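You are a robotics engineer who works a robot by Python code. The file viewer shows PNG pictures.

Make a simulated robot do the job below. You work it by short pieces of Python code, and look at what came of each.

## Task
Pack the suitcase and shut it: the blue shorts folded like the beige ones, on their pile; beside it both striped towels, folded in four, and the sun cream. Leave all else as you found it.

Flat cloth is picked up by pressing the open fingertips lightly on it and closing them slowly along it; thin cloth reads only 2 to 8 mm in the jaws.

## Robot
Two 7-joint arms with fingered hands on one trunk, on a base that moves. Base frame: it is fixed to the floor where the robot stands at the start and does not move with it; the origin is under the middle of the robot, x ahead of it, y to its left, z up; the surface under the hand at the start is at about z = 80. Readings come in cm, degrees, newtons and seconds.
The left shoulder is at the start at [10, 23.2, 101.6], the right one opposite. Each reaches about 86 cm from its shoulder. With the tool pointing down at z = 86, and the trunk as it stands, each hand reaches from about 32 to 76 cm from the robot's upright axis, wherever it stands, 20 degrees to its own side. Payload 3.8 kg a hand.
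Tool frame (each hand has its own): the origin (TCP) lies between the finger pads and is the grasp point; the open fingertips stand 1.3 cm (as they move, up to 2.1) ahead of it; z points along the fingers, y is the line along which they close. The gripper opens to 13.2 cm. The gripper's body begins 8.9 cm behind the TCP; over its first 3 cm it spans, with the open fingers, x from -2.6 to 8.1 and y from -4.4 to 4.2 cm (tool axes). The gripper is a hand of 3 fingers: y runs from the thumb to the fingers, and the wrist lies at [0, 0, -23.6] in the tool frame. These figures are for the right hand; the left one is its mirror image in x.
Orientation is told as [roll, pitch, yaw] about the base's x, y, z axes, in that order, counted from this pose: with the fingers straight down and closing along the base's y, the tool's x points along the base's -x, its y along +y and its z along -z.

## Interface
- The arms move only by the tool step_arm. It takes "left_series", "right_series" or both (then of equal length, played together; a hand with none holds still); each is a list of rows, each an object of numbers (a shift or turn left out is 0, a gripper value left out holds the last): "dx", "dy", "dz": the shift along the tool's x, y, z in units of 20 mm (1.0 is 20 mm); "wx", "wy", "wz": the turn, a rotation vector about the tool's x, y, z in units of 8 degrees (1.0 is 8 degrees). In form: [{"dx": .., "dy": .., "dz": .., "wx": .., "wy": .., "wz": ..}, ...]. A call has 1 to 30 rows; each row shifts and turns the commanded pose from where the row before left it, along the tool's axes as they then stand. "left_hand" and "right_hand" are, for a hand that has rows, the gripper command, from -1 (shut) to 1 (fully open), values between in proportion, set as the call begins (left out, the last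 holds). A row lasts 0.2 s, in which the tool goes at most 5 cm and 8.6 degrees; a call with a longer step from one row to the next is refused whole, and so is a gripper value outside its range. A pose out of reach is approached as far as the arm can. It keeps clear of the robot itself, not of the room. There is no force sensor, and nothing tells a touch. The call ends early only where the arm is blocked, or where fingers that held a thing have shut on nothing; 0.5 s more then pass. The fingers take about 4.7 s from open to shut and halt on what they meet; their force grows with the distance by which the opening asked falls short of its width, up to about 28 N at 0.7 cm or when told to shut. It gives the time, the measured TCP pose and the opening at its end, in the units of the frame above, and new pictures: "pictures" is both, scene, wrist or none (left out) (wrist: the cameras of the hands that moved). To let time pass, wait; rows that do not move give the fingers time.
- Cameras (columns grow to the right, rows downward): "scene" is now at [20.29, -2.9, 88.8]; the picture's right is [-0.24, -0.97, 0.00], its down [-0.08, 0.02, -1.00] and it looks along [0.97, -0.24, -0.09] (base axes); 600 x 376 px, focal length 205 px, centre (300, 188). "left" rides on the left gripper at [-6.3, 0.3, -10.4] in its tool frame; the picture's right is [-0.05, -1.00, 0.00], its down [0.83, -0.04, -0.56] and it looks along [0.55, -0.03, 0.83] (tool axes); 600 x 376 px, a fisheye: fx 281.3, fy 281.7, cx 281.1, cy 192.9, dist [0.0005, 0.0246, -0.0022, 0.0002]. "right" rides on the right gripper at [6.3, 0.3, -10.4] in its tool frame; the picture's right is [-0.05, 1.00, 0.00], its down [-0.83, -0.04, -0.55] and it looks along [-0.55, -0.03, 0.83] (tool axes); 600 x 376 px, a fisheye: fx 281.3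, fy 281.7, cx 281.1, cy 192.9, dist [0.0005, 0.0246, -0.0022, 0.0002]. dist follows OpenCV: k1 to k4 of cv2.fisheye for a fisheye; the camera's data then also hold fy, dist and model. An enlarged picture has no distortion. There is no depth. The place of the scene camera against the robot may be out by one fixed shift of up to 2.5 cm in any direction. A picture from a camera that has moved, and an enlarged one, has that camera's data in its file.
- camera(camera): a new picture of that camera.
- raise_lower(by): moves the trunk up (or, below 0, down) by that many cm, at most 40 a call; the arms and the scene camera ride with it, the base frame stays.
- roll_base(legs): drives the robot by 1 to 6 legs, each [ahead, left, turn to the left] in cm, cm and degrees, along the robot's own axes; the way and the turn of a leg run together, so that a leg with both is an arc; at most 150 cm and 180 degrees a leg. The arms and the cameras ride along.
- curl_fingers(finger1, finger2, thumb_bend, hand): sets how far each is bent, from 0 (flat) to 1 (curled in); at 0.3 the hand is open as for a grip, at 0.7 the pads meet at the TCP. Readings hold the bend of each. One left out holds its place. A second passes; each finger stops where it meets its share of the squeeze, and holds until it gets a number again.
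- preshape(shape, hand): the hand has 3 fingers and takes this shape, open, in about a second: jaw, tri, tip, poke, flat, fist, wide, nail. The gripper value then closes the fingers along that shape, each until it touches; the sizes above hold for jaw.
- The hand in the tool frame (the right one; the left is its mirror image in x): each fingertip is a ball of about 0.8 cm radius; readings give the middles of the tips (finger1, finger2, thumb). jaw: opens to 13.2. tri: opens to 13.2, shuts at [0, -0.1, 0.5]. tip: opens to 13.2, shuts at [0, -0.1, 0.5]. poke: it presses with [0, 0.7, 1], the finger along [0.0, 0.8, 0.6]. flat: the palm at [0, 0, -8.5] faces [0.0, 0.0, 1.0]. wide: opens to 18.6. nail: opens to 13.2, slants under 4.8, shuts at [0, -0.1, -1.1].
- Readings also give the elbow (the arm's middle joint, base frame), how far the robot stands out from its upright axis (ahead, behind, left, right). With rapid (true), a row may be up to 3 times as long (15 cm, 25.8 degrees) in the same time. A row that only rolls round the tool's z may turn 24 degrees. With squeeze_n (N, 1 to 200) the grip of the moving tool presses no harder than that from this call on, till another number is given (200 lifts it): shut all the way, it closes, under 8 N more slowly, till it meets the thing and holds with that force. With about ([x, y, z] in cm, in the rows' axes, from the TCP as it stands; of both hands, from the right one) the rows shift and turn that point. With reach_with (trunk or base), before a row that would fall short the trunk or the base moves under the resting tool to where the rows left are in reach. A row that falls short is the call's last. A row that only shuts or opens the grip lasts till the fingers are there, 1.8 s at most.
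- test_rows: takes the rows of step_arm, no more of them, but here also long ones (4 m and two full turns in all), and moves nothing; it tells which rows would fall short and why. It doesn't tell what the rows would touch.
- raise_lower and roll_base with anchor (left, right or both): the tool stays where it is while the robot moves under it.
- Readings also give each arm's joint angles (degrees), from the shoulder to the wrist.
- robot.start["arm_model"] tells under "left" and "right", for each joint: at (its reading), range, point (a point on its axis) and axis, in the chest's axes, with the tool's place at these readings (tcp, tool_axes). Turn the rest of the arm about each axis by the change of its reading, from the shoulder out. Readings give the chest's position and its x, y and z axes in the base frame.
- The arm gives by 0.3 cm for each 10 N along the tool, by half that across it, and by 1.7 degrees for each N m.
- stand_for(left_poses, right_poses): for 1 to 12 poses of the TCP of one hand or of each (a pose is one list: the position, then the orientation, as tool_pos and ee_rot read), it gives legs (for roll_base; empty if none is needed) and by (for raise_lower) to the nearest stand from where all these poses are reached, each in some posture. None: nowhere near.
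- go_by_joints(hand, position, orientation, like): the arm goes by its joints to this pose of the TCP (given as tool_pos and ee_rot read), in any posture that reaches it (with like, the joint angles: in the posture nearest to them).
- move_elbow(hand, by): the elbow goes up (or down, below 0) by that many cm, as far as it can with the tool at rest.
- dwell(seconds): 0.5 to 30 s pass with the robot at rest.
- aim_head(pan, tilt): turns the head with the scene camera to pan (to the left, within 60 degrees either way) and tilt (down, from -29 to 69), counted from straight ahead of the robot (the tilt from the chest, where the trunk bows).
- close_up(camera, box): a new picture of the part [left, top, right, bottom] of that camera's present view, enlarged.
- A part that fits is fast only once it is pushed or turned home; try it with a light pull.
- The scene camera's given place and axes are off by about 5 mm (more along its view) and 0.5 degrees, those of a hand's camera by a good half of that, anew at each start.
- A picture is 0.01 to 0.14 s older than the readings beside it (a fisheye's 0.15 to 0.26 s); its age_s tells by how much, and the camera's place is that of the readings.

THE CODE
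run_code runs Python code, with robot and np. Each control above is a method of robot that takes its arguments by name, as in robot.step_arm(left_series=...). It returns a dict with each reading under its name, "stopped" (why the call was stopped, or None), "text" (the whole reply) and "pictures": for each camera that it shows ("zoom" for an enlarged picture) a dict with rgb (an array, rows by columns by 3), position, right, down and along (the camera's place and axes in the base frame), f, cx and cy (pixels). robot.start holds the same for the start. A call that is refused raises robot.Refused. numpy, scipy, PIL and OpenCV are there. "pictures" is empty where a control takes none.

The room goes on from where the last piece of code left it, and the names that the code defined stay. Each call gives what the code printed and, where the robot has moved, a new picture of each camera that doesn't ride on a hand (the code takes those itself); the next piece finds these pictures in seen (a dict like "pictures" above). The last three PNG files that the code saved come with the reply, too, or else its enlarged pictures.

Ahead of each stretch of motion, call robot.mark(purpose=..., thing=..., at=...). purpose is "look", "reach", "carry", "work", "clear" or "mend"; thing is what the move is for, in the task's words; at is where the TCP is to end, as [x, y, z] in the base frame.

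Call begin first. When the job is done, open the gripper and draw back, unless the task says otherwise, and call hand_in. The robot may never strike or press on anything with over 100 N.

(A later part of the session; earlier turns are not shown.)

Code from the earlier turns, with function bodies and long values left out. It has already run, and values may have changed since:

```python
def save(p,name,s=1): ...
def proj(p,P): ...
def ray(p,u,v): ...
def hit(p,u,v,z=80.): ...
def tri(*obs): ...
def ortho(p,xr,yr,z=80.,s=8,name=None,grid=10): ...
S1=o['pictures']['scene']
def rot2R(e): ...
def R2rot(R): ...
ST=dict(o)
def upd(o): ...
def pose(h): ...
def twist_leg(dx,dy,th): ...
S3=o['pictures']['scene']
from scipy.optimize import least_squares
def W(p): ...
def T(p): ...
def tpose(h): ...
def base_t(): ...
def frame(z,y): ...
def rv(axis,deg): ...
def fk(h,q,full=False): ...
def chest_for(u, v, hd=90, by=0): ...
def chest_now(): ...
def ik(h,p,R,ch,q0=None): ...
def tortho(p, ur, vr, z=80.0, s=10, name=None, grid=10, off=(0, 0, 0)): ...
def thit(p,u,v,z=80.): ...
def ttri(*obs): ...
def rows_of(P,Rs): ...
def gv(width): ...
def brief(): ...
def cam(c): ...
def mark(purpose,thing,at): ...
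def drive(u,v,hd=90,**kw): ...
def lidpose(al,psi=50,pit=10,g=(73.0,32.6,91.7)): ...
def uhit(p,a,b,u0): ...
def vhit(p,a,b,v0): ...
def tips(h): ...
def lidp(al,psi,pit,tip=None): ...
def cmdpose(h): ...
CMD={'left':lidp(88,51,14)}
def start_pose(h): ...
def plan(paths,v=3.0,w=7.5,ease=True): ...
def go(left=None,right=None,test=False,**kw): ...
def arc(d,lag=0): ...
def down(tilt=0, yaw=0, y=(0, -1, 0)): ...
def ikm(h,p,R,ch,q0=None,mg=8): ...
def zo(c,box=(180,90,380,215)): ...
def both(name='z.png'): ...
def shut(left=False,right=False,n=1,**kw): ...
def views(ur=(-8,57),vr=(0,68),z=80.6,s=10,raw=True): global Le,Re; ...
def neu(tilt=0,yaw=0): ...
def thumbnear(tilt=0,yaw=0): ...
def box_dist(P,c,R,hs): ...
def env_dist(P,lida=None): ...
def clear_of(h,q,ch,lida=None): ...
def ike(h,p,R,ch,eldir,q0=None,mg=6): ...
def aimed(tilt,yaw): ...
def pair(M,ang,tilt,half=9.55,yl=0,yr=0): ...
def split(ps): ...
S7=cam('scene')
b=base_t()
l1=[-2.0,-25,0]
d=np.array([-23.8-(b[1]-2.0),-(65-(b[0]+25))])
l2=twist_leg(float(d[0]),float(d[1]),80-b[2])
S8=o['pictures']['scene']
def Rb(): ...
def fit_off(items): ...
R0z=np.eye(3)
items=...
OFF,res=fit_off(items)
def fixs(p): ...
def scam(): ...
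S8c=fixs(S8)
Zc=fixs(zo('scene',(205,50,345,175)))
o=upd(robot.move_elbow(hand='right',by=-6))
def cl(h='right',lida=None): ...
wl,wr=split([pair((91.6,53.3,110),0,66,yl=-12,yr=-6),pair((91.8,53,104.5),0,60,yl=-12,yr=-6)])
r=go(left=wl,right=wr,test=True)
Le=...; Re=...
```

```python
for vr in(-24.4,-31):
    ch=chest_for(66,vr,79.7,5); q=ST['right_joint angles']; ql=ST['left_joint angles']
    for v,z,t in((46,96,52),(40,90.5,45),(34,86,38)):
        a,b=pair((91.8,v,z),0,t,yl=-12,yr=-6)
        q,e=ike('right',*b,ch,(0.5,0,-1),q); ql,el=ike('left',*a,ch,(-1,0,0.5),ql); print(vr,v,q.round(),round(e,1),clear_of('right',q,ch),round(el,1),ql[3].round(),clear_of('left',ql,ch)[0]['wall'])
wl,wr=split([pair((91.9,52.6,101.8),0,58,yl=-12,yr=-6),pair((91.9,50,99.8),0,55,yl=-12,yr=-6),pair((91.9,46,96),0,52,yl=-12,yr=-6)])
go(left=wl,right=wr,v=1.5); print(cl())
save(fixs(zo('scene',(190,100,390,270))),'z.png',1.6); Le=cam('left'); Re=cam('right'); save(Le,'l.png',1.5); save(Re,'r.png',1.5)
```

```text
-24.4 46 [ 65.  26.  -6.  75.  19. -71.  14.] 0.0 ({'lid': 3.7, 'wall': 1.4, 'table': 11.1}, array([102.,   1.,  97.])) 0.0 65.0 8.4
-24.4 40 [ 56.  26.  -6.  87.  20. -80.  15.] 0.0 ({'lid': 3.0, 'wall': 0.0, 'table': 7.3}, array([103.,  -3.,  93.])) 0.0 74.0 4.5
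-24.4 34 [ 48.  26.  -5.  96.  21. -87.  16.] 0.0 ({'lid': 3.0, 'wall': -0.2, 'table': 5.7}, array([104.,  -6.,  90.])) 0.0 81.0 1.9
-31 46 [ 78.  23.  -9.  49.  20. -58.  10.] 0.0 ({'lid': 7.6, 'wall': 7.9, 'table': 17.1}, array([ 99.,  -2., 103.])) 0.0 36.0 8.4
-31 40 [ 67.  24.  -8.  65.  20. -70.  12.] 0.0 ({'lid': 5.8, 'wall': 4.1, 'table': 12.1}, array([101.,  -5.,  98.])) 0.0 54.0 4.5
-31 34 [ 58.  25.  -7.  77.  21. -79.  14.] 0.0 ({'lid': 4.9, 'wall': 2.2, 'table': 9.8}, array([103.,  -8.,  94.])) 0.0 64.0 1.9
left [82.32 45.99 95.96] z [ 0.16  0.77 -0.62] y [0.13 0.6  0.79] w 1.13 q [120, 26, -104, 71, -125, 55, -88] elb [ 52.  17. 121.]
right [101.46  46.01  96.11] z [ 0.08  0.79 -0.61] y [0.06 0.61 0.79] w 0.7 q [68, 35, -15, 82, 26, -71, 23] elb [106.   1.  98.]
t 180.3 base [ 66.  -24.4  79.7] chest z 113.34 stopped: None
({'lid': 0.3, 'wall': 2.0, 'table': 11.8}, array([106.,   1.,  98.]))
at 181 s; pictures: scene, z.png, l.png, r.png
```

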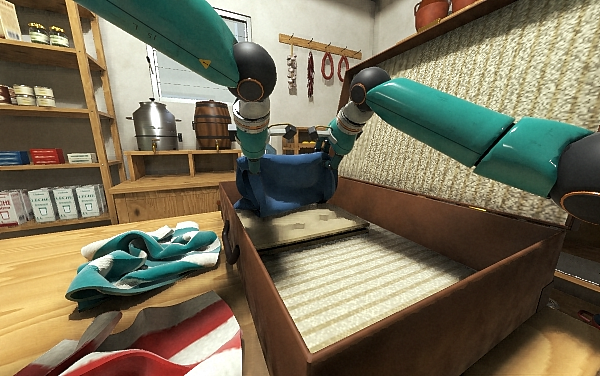

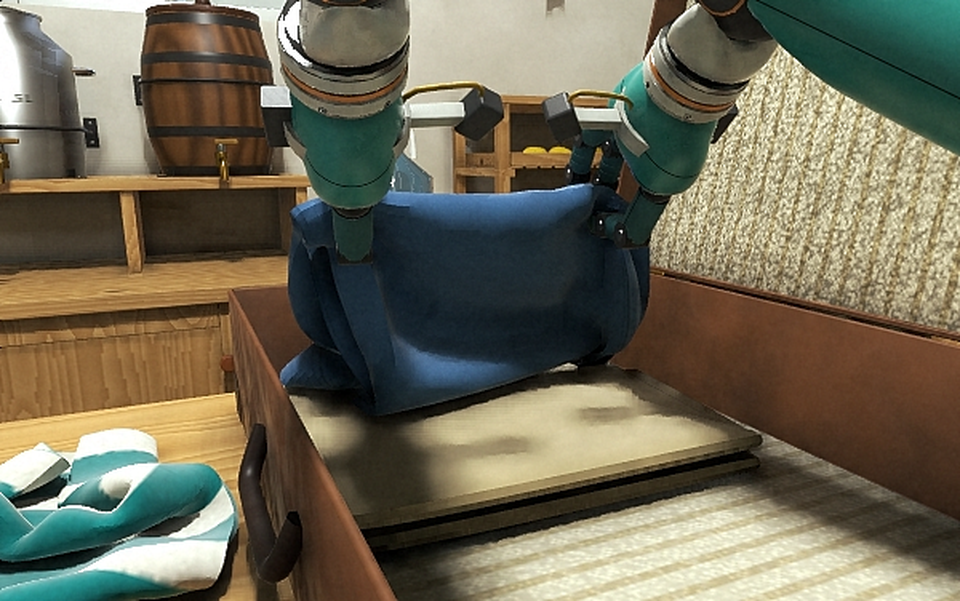

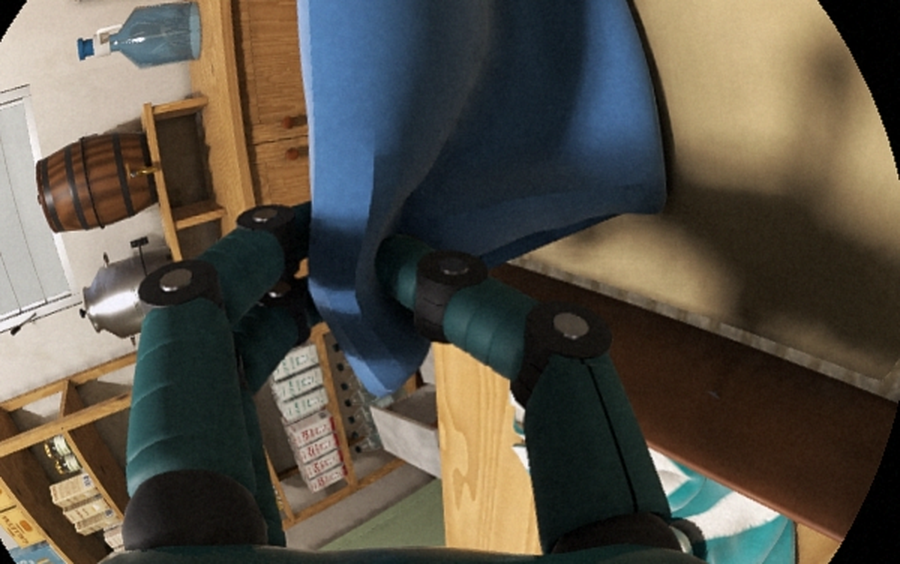

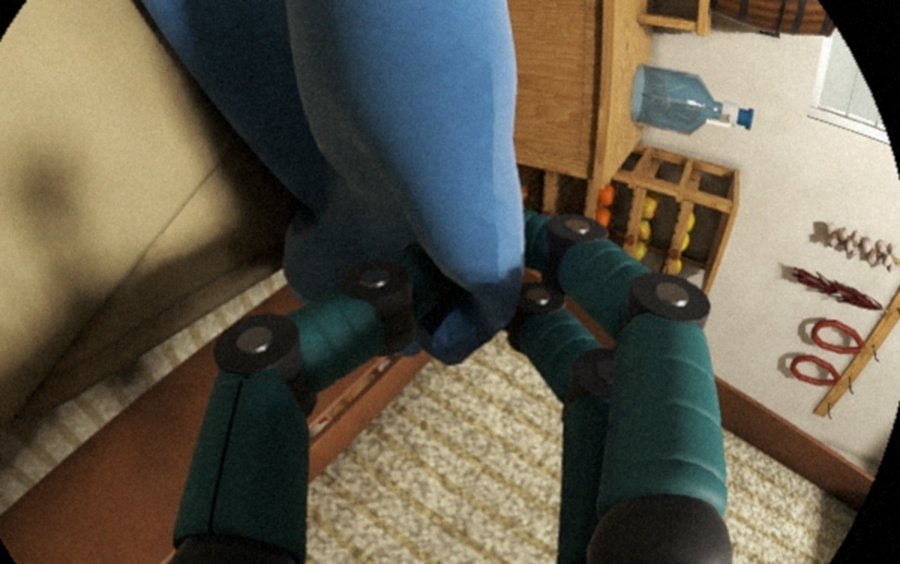

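```python
mark('mend','blue shorts',(82.3,32,86))
kw=dict(yl=-15,yr=-6)
wl,wr=split([pair((91.9,49,103),0,55,**kw),pair((91.9,54,108.5),0,64,**kw),pair((91.9,56.5,107.5),0,68,**kw),pair((91.9,55.5,105.4),0,66,**kw),pair((91.9,51.5,104.6),0,52,**kw),pair((91.9,50.3,102),0,48,**kw)])
r=go(left=wl,right=wr,test=True,v=1.5)
if 'every row is in reach' in r['text']:
    go(left=wl,right=wr,v=1.5,w=5); print(cl())
    save(fixs(zo('scene',(190,100,390,270))),'z.png',1.6); Le=cam('left'); Re=cam('right'); save(Le,'l.png',1.5); save(Re,'r.png',1.5)
```

```text
20 rows; every row is in reach
left fingertips at the last pose, as now bent (base frame): [[124.8, -1.6, 103.7], [122.5, -1.0, 103.6], [123.1, -2.8, 102.5]]
right fingertips at the last pose, as now bent (base frame): [[141.2, -2.8, 103.5], [143.6, -3.3, 102.8], [142.1, -4.7, 102.0]]
left [ 82.36  50.28 101.99] z [ 0.19  0.72 -0.67] y [0.17 0.65 0.74] w 1.12 q [122, 25, -98, 55, -108, 52, -115] elb [ 53.  17. 122.]
right [101.51  50.33 102.03] z [ 0.08  0.74 -0.67] y [0.07 0.66 0.74] w 0.67 q [83, 34, -16, 64, 30, -74, 17] elb [104.   6. 105.]
t 185.1 base [ 66.  -24.4  79.7] chest z 113.33 stopped: None
({'lid': 3.7, 'wall': 8.5, 'table': 19.0}, array([104.,   6., 105.]))
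at 185 s; pictures: scene, z.png, l.png, r.png
```

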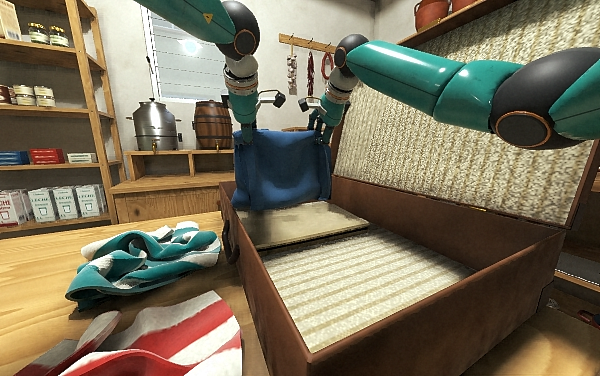

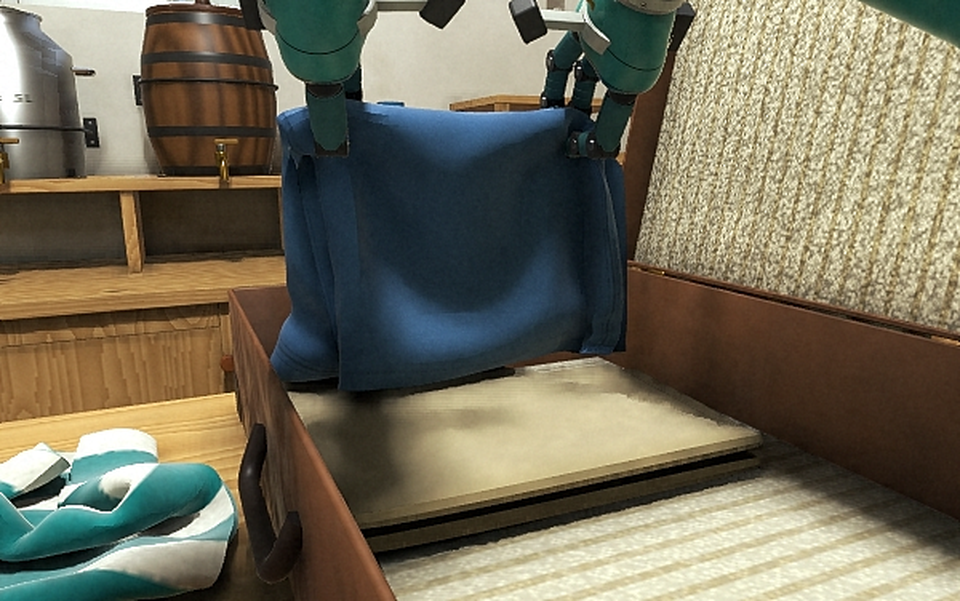

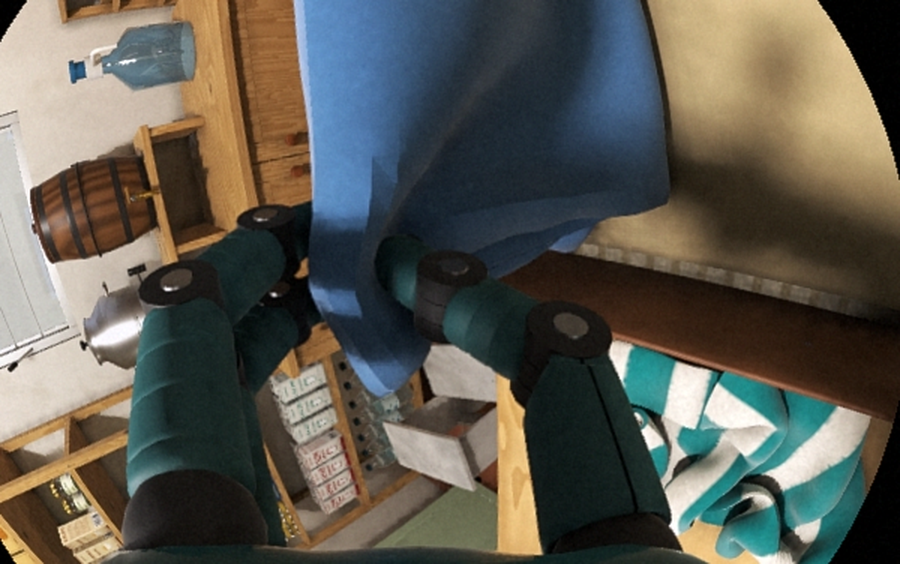

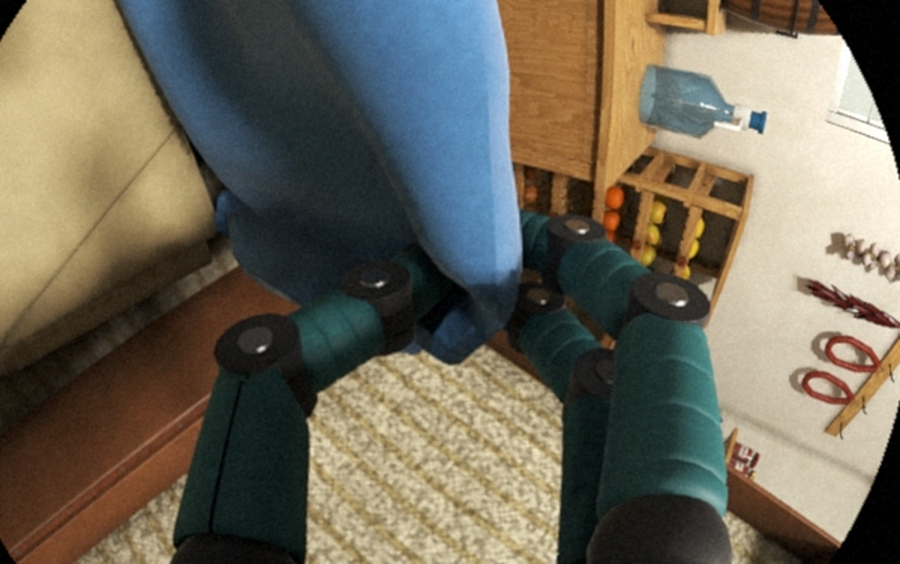

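```python
mark('carry','blue shorts',(82.8,32,86))
wl,wr=split([pair((92.4,50,100.8),0,47,**kw)])
go(left=wl,right=wr,v=1.0,quiet=True)
b=base_t(); drive(b[0],b[1]-5.5,b[2]); CMD.clear(); brief(); print(cl())
save(fixs(zo('scene',(190,100,390,270))),'z.png',1.6); Le=cam('left'); Re=cam('right'); save(Le,'l.png',1.5); save(Re,'r.png',1.5)
```

```text
drive: [ 65.6 -29.8  80. ] None head pan, tilt: [-15.0, 12.0]
left [ 82.75  44.38 100.94] z [ 0.19  0.71 -0.68] y [0.17 0.66 0.73] w 1.12 q [122, 24, -98, 53, -108, 52, -115] elb [ 54.  11. 121.]
right [101.93  44.37 100.98] z [ 0.08  0.73 -0.68] y [0.07 0.68 0.73] w 0.67 q [82, 34, -16, 64, 31, -74, 17] elb [104.   0. 105.]
t 187.6 base [ 65.6 -29.8  80. ] chest z 113.35 stopped: None
({'lid': 4.3, 'wall': 8.7, 'table': 18.6}, array([104.,   0., 105.]))
at 188 s; pictures: scene, z.png, l.png, r.png
```

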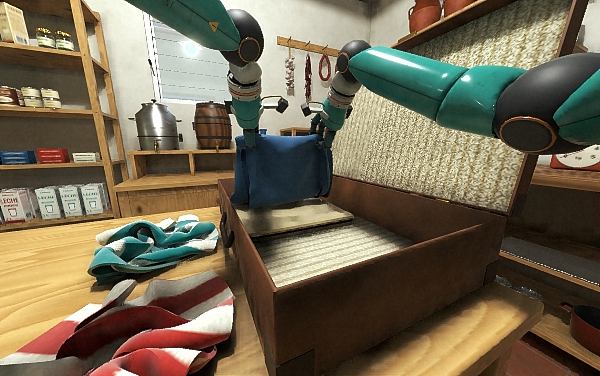

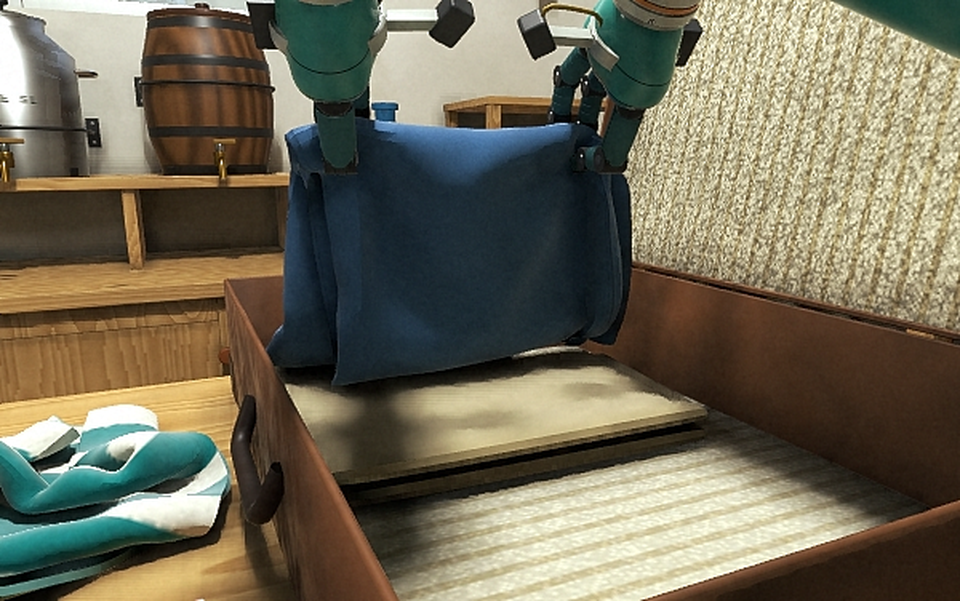

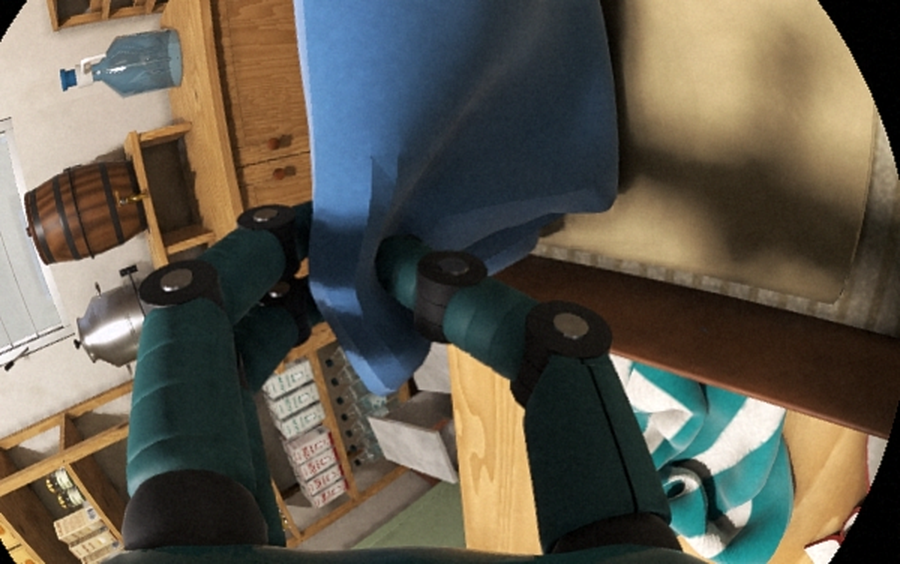

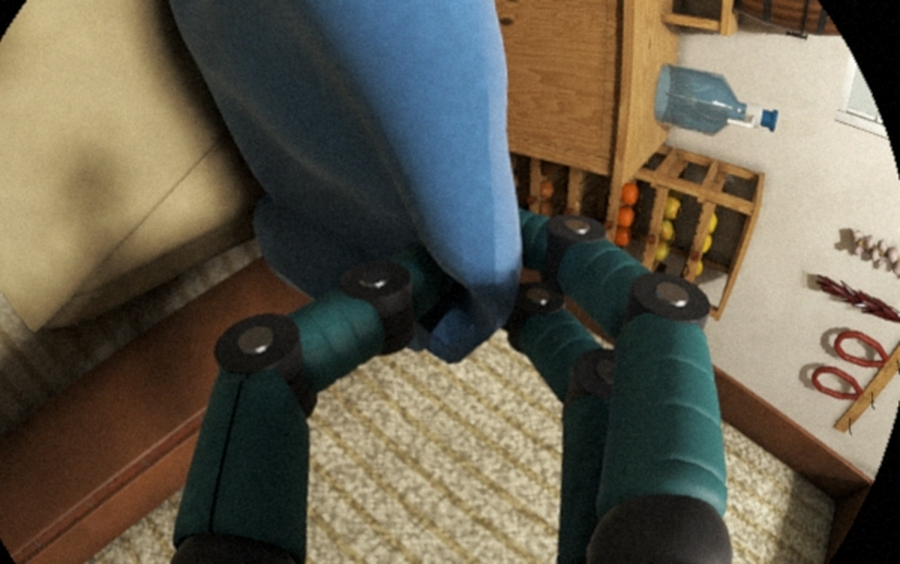

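```python
Zc=fixs(zo('scene',(225,160,345,235))); save(Zc,'z.png',2)
Zl=zo('left',(300,60,460,200)); save(Zl,'l.png',1.5)
Zs=fixs(zo('scene',(190,100,390,270)))
print('inner hem',ttri((Le,612/1.5,210/1.5),(Zs,332/1.6,385/1.6)))
print('waist',ttri((Le,532/1.5,250/1.5),(Zs,268/1.6,352/1.6)))
print('pile corner',thit(Le,838/1.5,300/1.5,83.2), ttri((Re,35/1.5,328/1.5),(Zs,706/1.6,408/1.6)))
print('outer hem',ttri((Re,258/1.5,235/1.5),(Zs,612/1.6,342/1.6)))
```

```text
inner hem (array([80.78, 45.75, 83.89]), [0.05, 0.05])
waist (array([77.26, 51.19, 85.38]), [0.42, 0.42])
pile corner [77.81 31.56 83.2 ] (array([104.52,  30.93,  83.08]), [0.25, 0.25])
outer hem (array([106.34,  45.9 ,  84.44]), [0.02, 0.02])
at 188 s; pictures: z.png, l.png
```

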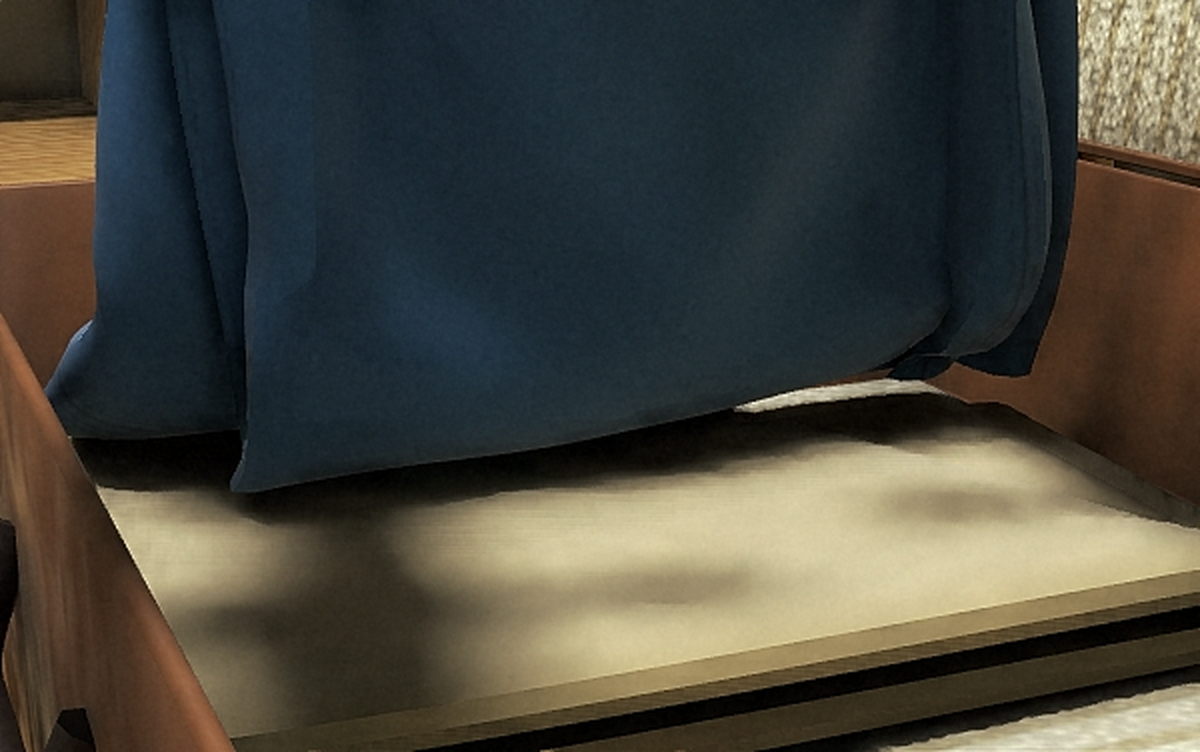

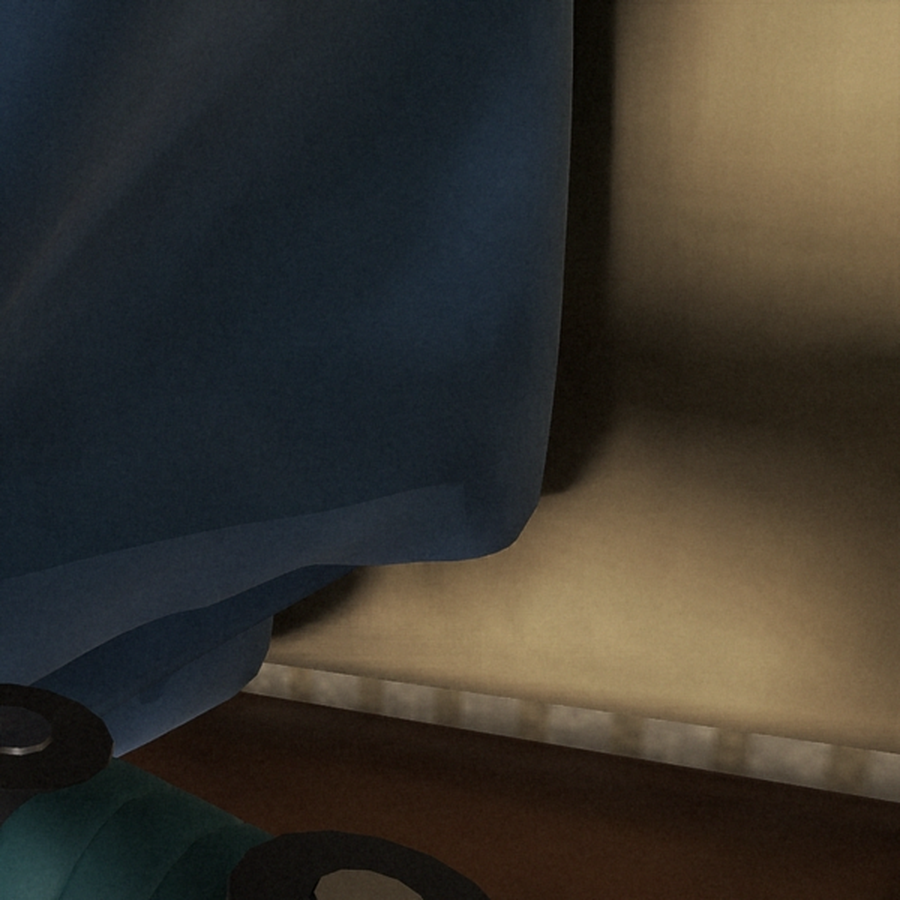

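```python
kw=dict(yl=-12,yr=-6)
wl,wr=split([pair((92.3,41.5,97),0,45,**kw),pair((92.2,37,92),0,44,**kw),pair((92.1,33,88),0,43,**kw),pair((92.1,31,86.2),0,43,**kw)])
go(left=wl,right=wr,v=1.5); print(cl(),cl('left'))
save(fixs(zo('scene',(190,120,390,270))),'z.png',1.6); Le=cam('left'); Re=cam('right'); save(Le,'l.png',1.5); save(Re,'r.png',1.5)
```

```text
left [82.55 31.11 86.11] z [ 0.14  0.67 -0.73] y [0.15 0.72 0.68] w 1.12 q [116, 23, -105, 83, -127, 61, -78] elb [ 53.  12. 117.]
right [101.59  31.08  86.14] z [ 0.07  0.68 -0.73] y [0.08 0.73 0.68] w 0.65 q [52, 38, -15, 97, 27, -77, 27] elb [109. -11.  92.]
t 191.7 base [ 65.6 -29.8  80. ] chest z 113.34 stopped: None
({'lid': 2.5, 'wall': 2.6, 'table': 9.4}, array([109., -11.,  92.])) ({'lid': 20.5, 'wall': 1.7, 'table': 9.3}, array([ 53.,  12., 117.]))
at 192 s; pictures: scene, z.png, l.png, r.png
```

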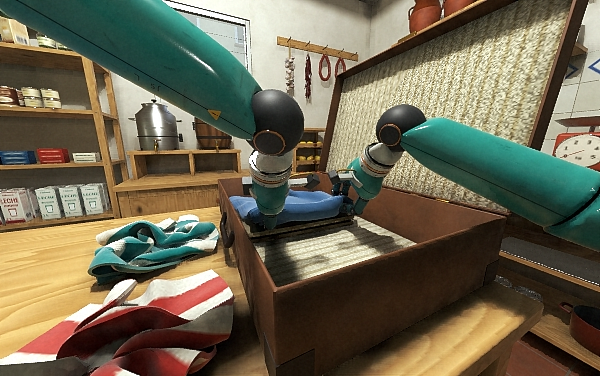

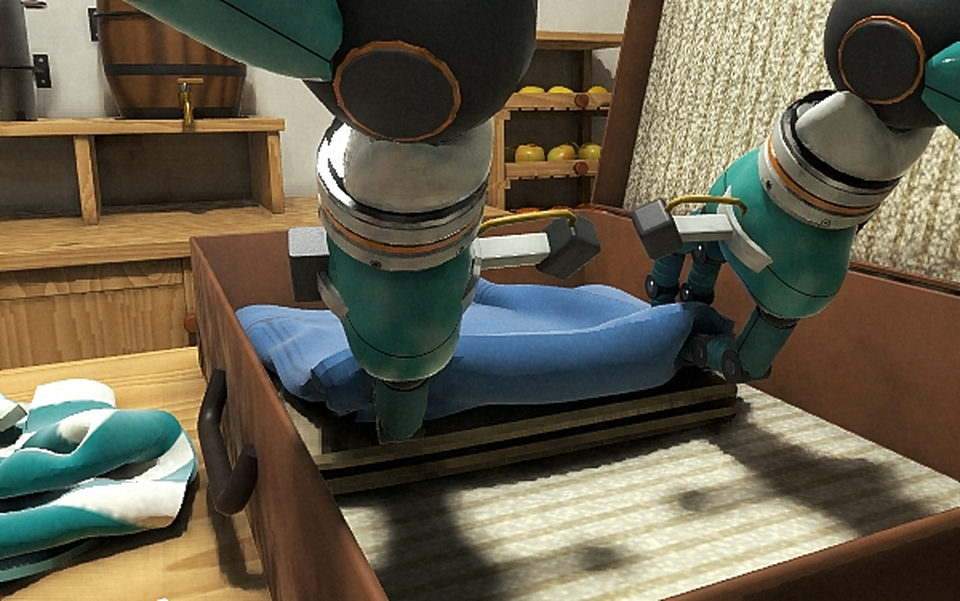

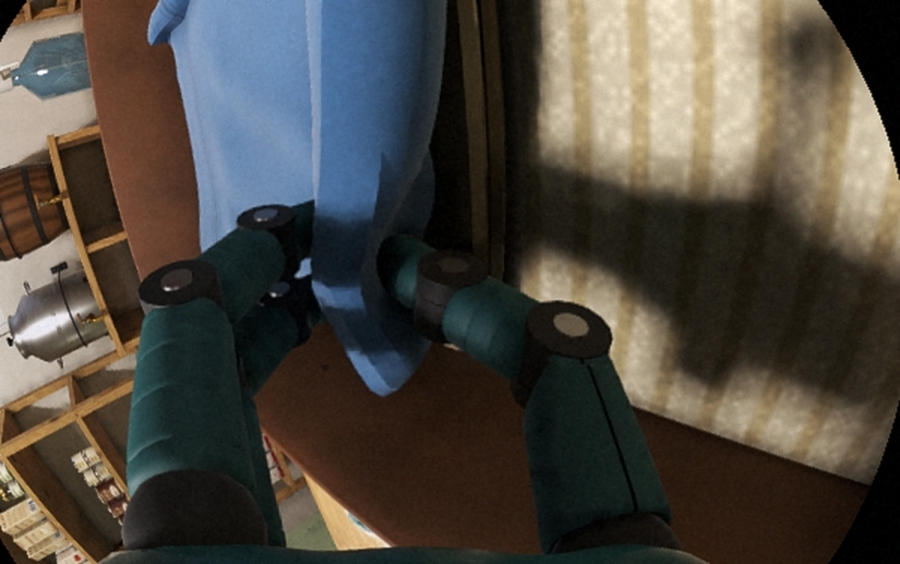

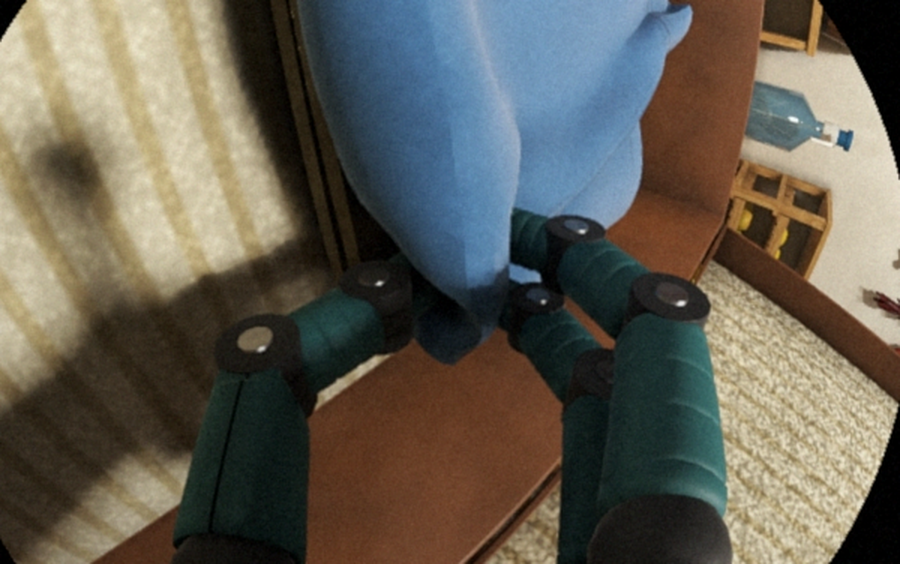

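```python
wl,wr=split([pair((92.1,33.6,86.3),0,43,**kw)])
go(left=wl,right=wr,v=0.8,quiet=True)
mark('clear','blue shorts',(80,27,100))
wl,wr=split([pair((92.1,33.2,86.9),0,43,**kw),pair((92.1,31,87.0),0,42,**kw),pair((92.0,28,88),0,38,**kw),pair((91,27.5,94),0,30,**kw)])
go(left=wl,right=wr,lg=gv(5.5),rg=gv(5.5),v=[0.1,0.6,1.2,2]); print(cl(),cl('left'))
save(fixs(zo('scene',(190,120,390,270))),'z.png',1.6); Le=cam('left'); Re=cam('right'); save(Le,'l.png',1.5); save(Re,'r.png',1.5)
```

```text
left [81.5  27.69 93.91] z [ 0.1   0.49 -0.87] y [0.18 0.85 0.5 ] w 5.53 q [123, 30, -96, 85, -104, 67, -94] elb [ 51.  12. 123.]
right [100.53  27.54  93.87] z [ 0.05  0.5  -0.87] y [0.09 0.86 0.5 ] w 5.54 q [63, 40, -12, 99, 39, -102, 28] elb [109.  -7.  98.]
t 198.7 base [ 65.6 -29.8  80. ] chest z 113.31 stopped: None
({'lid': 2.5, 'wall': 6.5, 'table': 12.5}, array([109.,  -7.,  97.])) ({'lid': 23.1, 'wall': 8.9, 'table': 18.6}, array([ 51.,  12., 123.]))
at 199 s; pictures: scene, z.png, l.png, r.png
```

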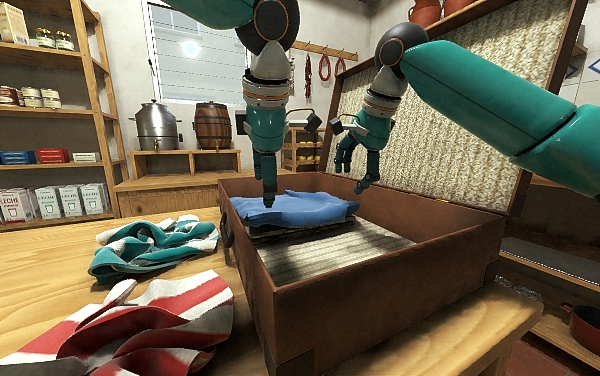

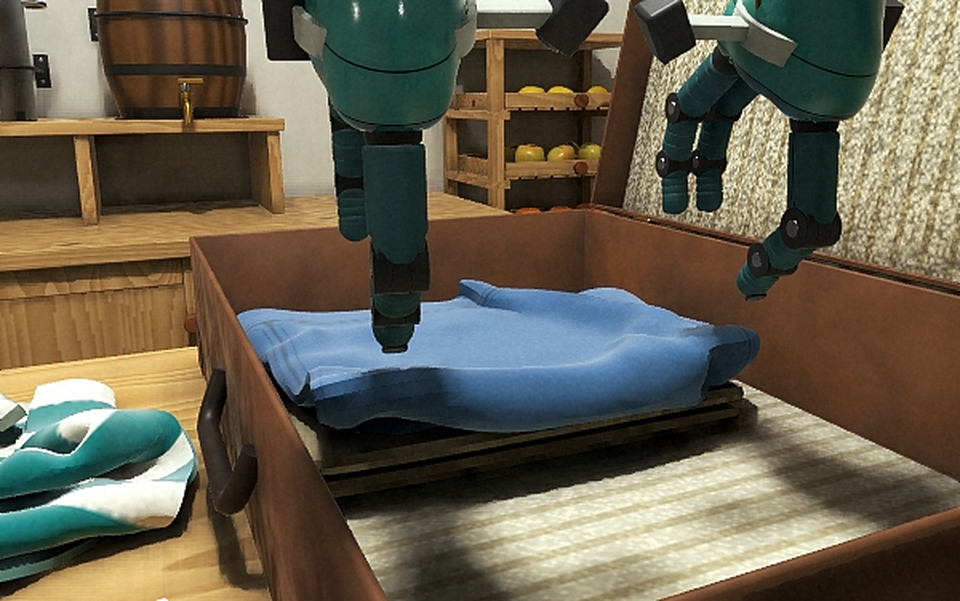

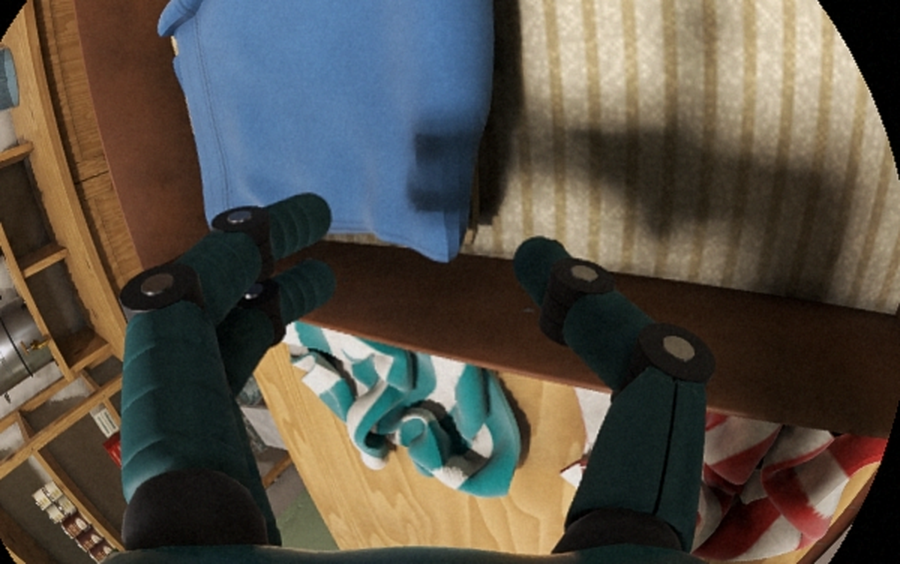

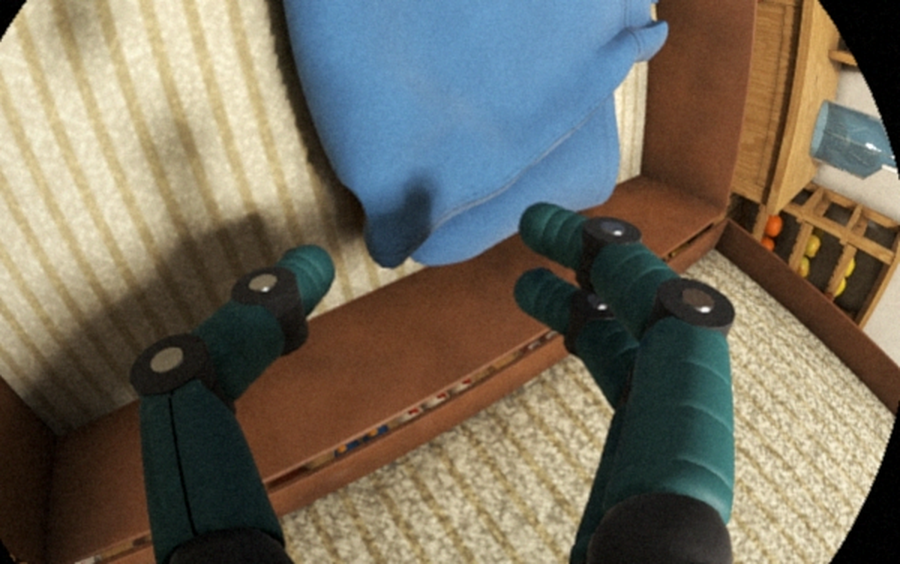

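```python
mark('reach','red striped towel',(62,15,86))
wl=[((77,26,103),aimed(22,-6)),((67,24,108),aimed(12,0))]; wr=[((94,30,104),aimed(28,-4)),((84,34,110),aimed(26,0))]
r=go(left=wl,right=wr,test=True)
go(left=wl,right=wr,lg=gv(9),rg=gv(9),v=2.5); print(cl())
Le=cam('left'); Re=cam('right'); save(Le,'l.png',1.8)
tortho(Re,(68,115),(15,66),z=85.5,s=16,grid=5,name='o.png'); tortho(Le,(40,80),(-3,62),z=82,s=16,grid=5,name='o2.png');
```

```text
10 rows; every row is in reach
left fingertips at the last pose, as now bent (base frame): [[107.1, -24.5, 108.2], [104.7, -24.4, 108.1], [105.3, -31.6, 106.8]]
right fingertips at the last pose, as now bent (base frame): [[122.4, -15.9, 111.1], [124.8, -16.1, 111.1], [123.0, -22.6, 108.0]]
left [ 67.    24.16 107.86] z [ 0.    0.2  -0.98] y [-0.    0.98  0.2 ] w 8.96 q [131, 53, -87, 92, -75, 87, -104] elb [ 39.  10. 130.]
right [ 83.96  34.1  109.86] z [-0.    0.44 -0.9 ] y [0.   0.9  0.44] w 8.86 q [103, 32, -36, 70, 56, -104, 37] elb [ 99.   4. 115.]
t 201.8 base [ 65.6 -29.8  80. ] chest z 113.41 stopped: None
({'lid': 10.4, 'wall': 18.7, 'table': 29.0}, array([ 99.,   4., 115.]))
at 202 s; pictures: scene, l.png, o.png, o2.png
```

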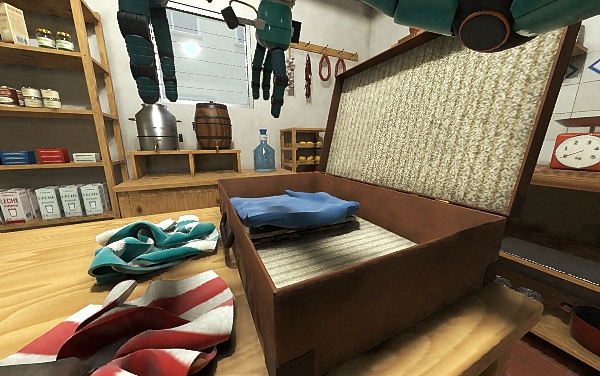

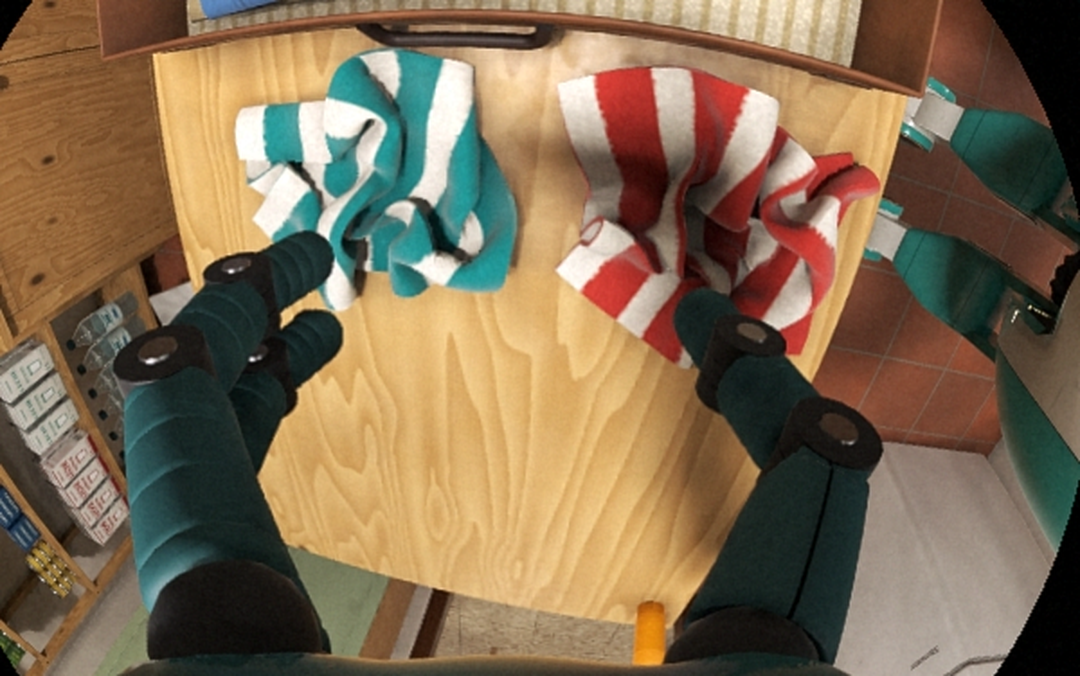

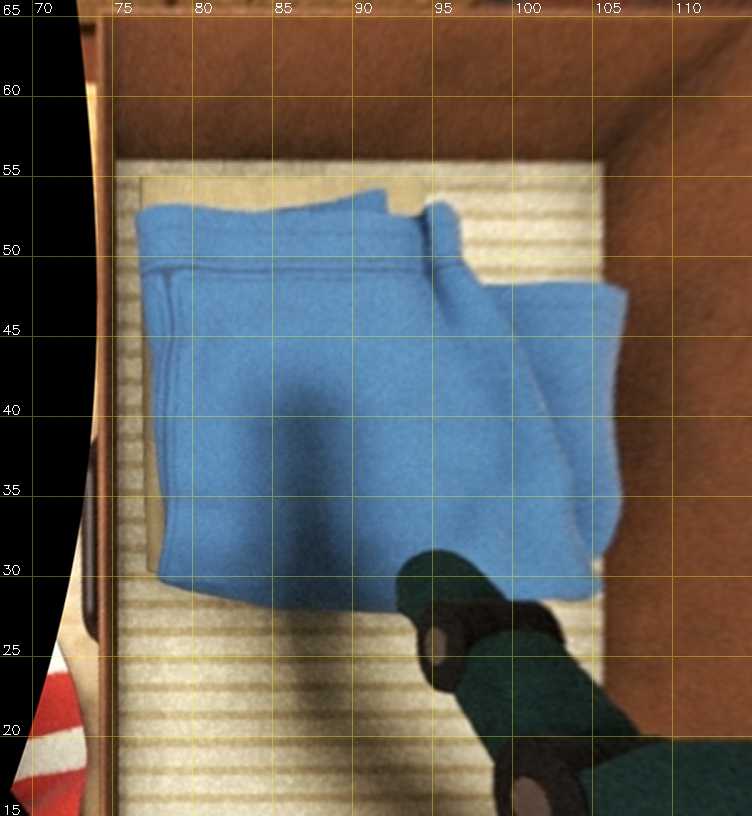

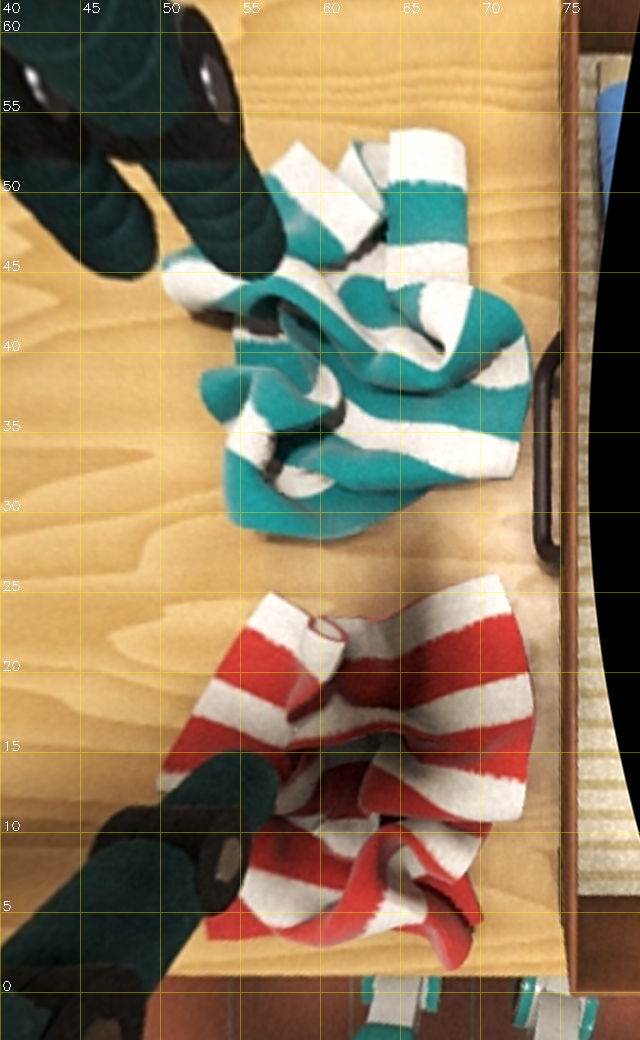

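```python
Zl=zo('left',(295,25,500,215)); save(Zl,'l.png',1.9)
Zs=fixs(zo('scene',(0,200,260,376))); save(Zs,'z.png',2); print(Zs['rgb'].shape)
Zg=zo('left',(120,20,300,185)); save(Zg,'g.png',1.9)
```

```text
(376, 600, 3)
at 202 s; pictures: l.png, z.png, g.png
```

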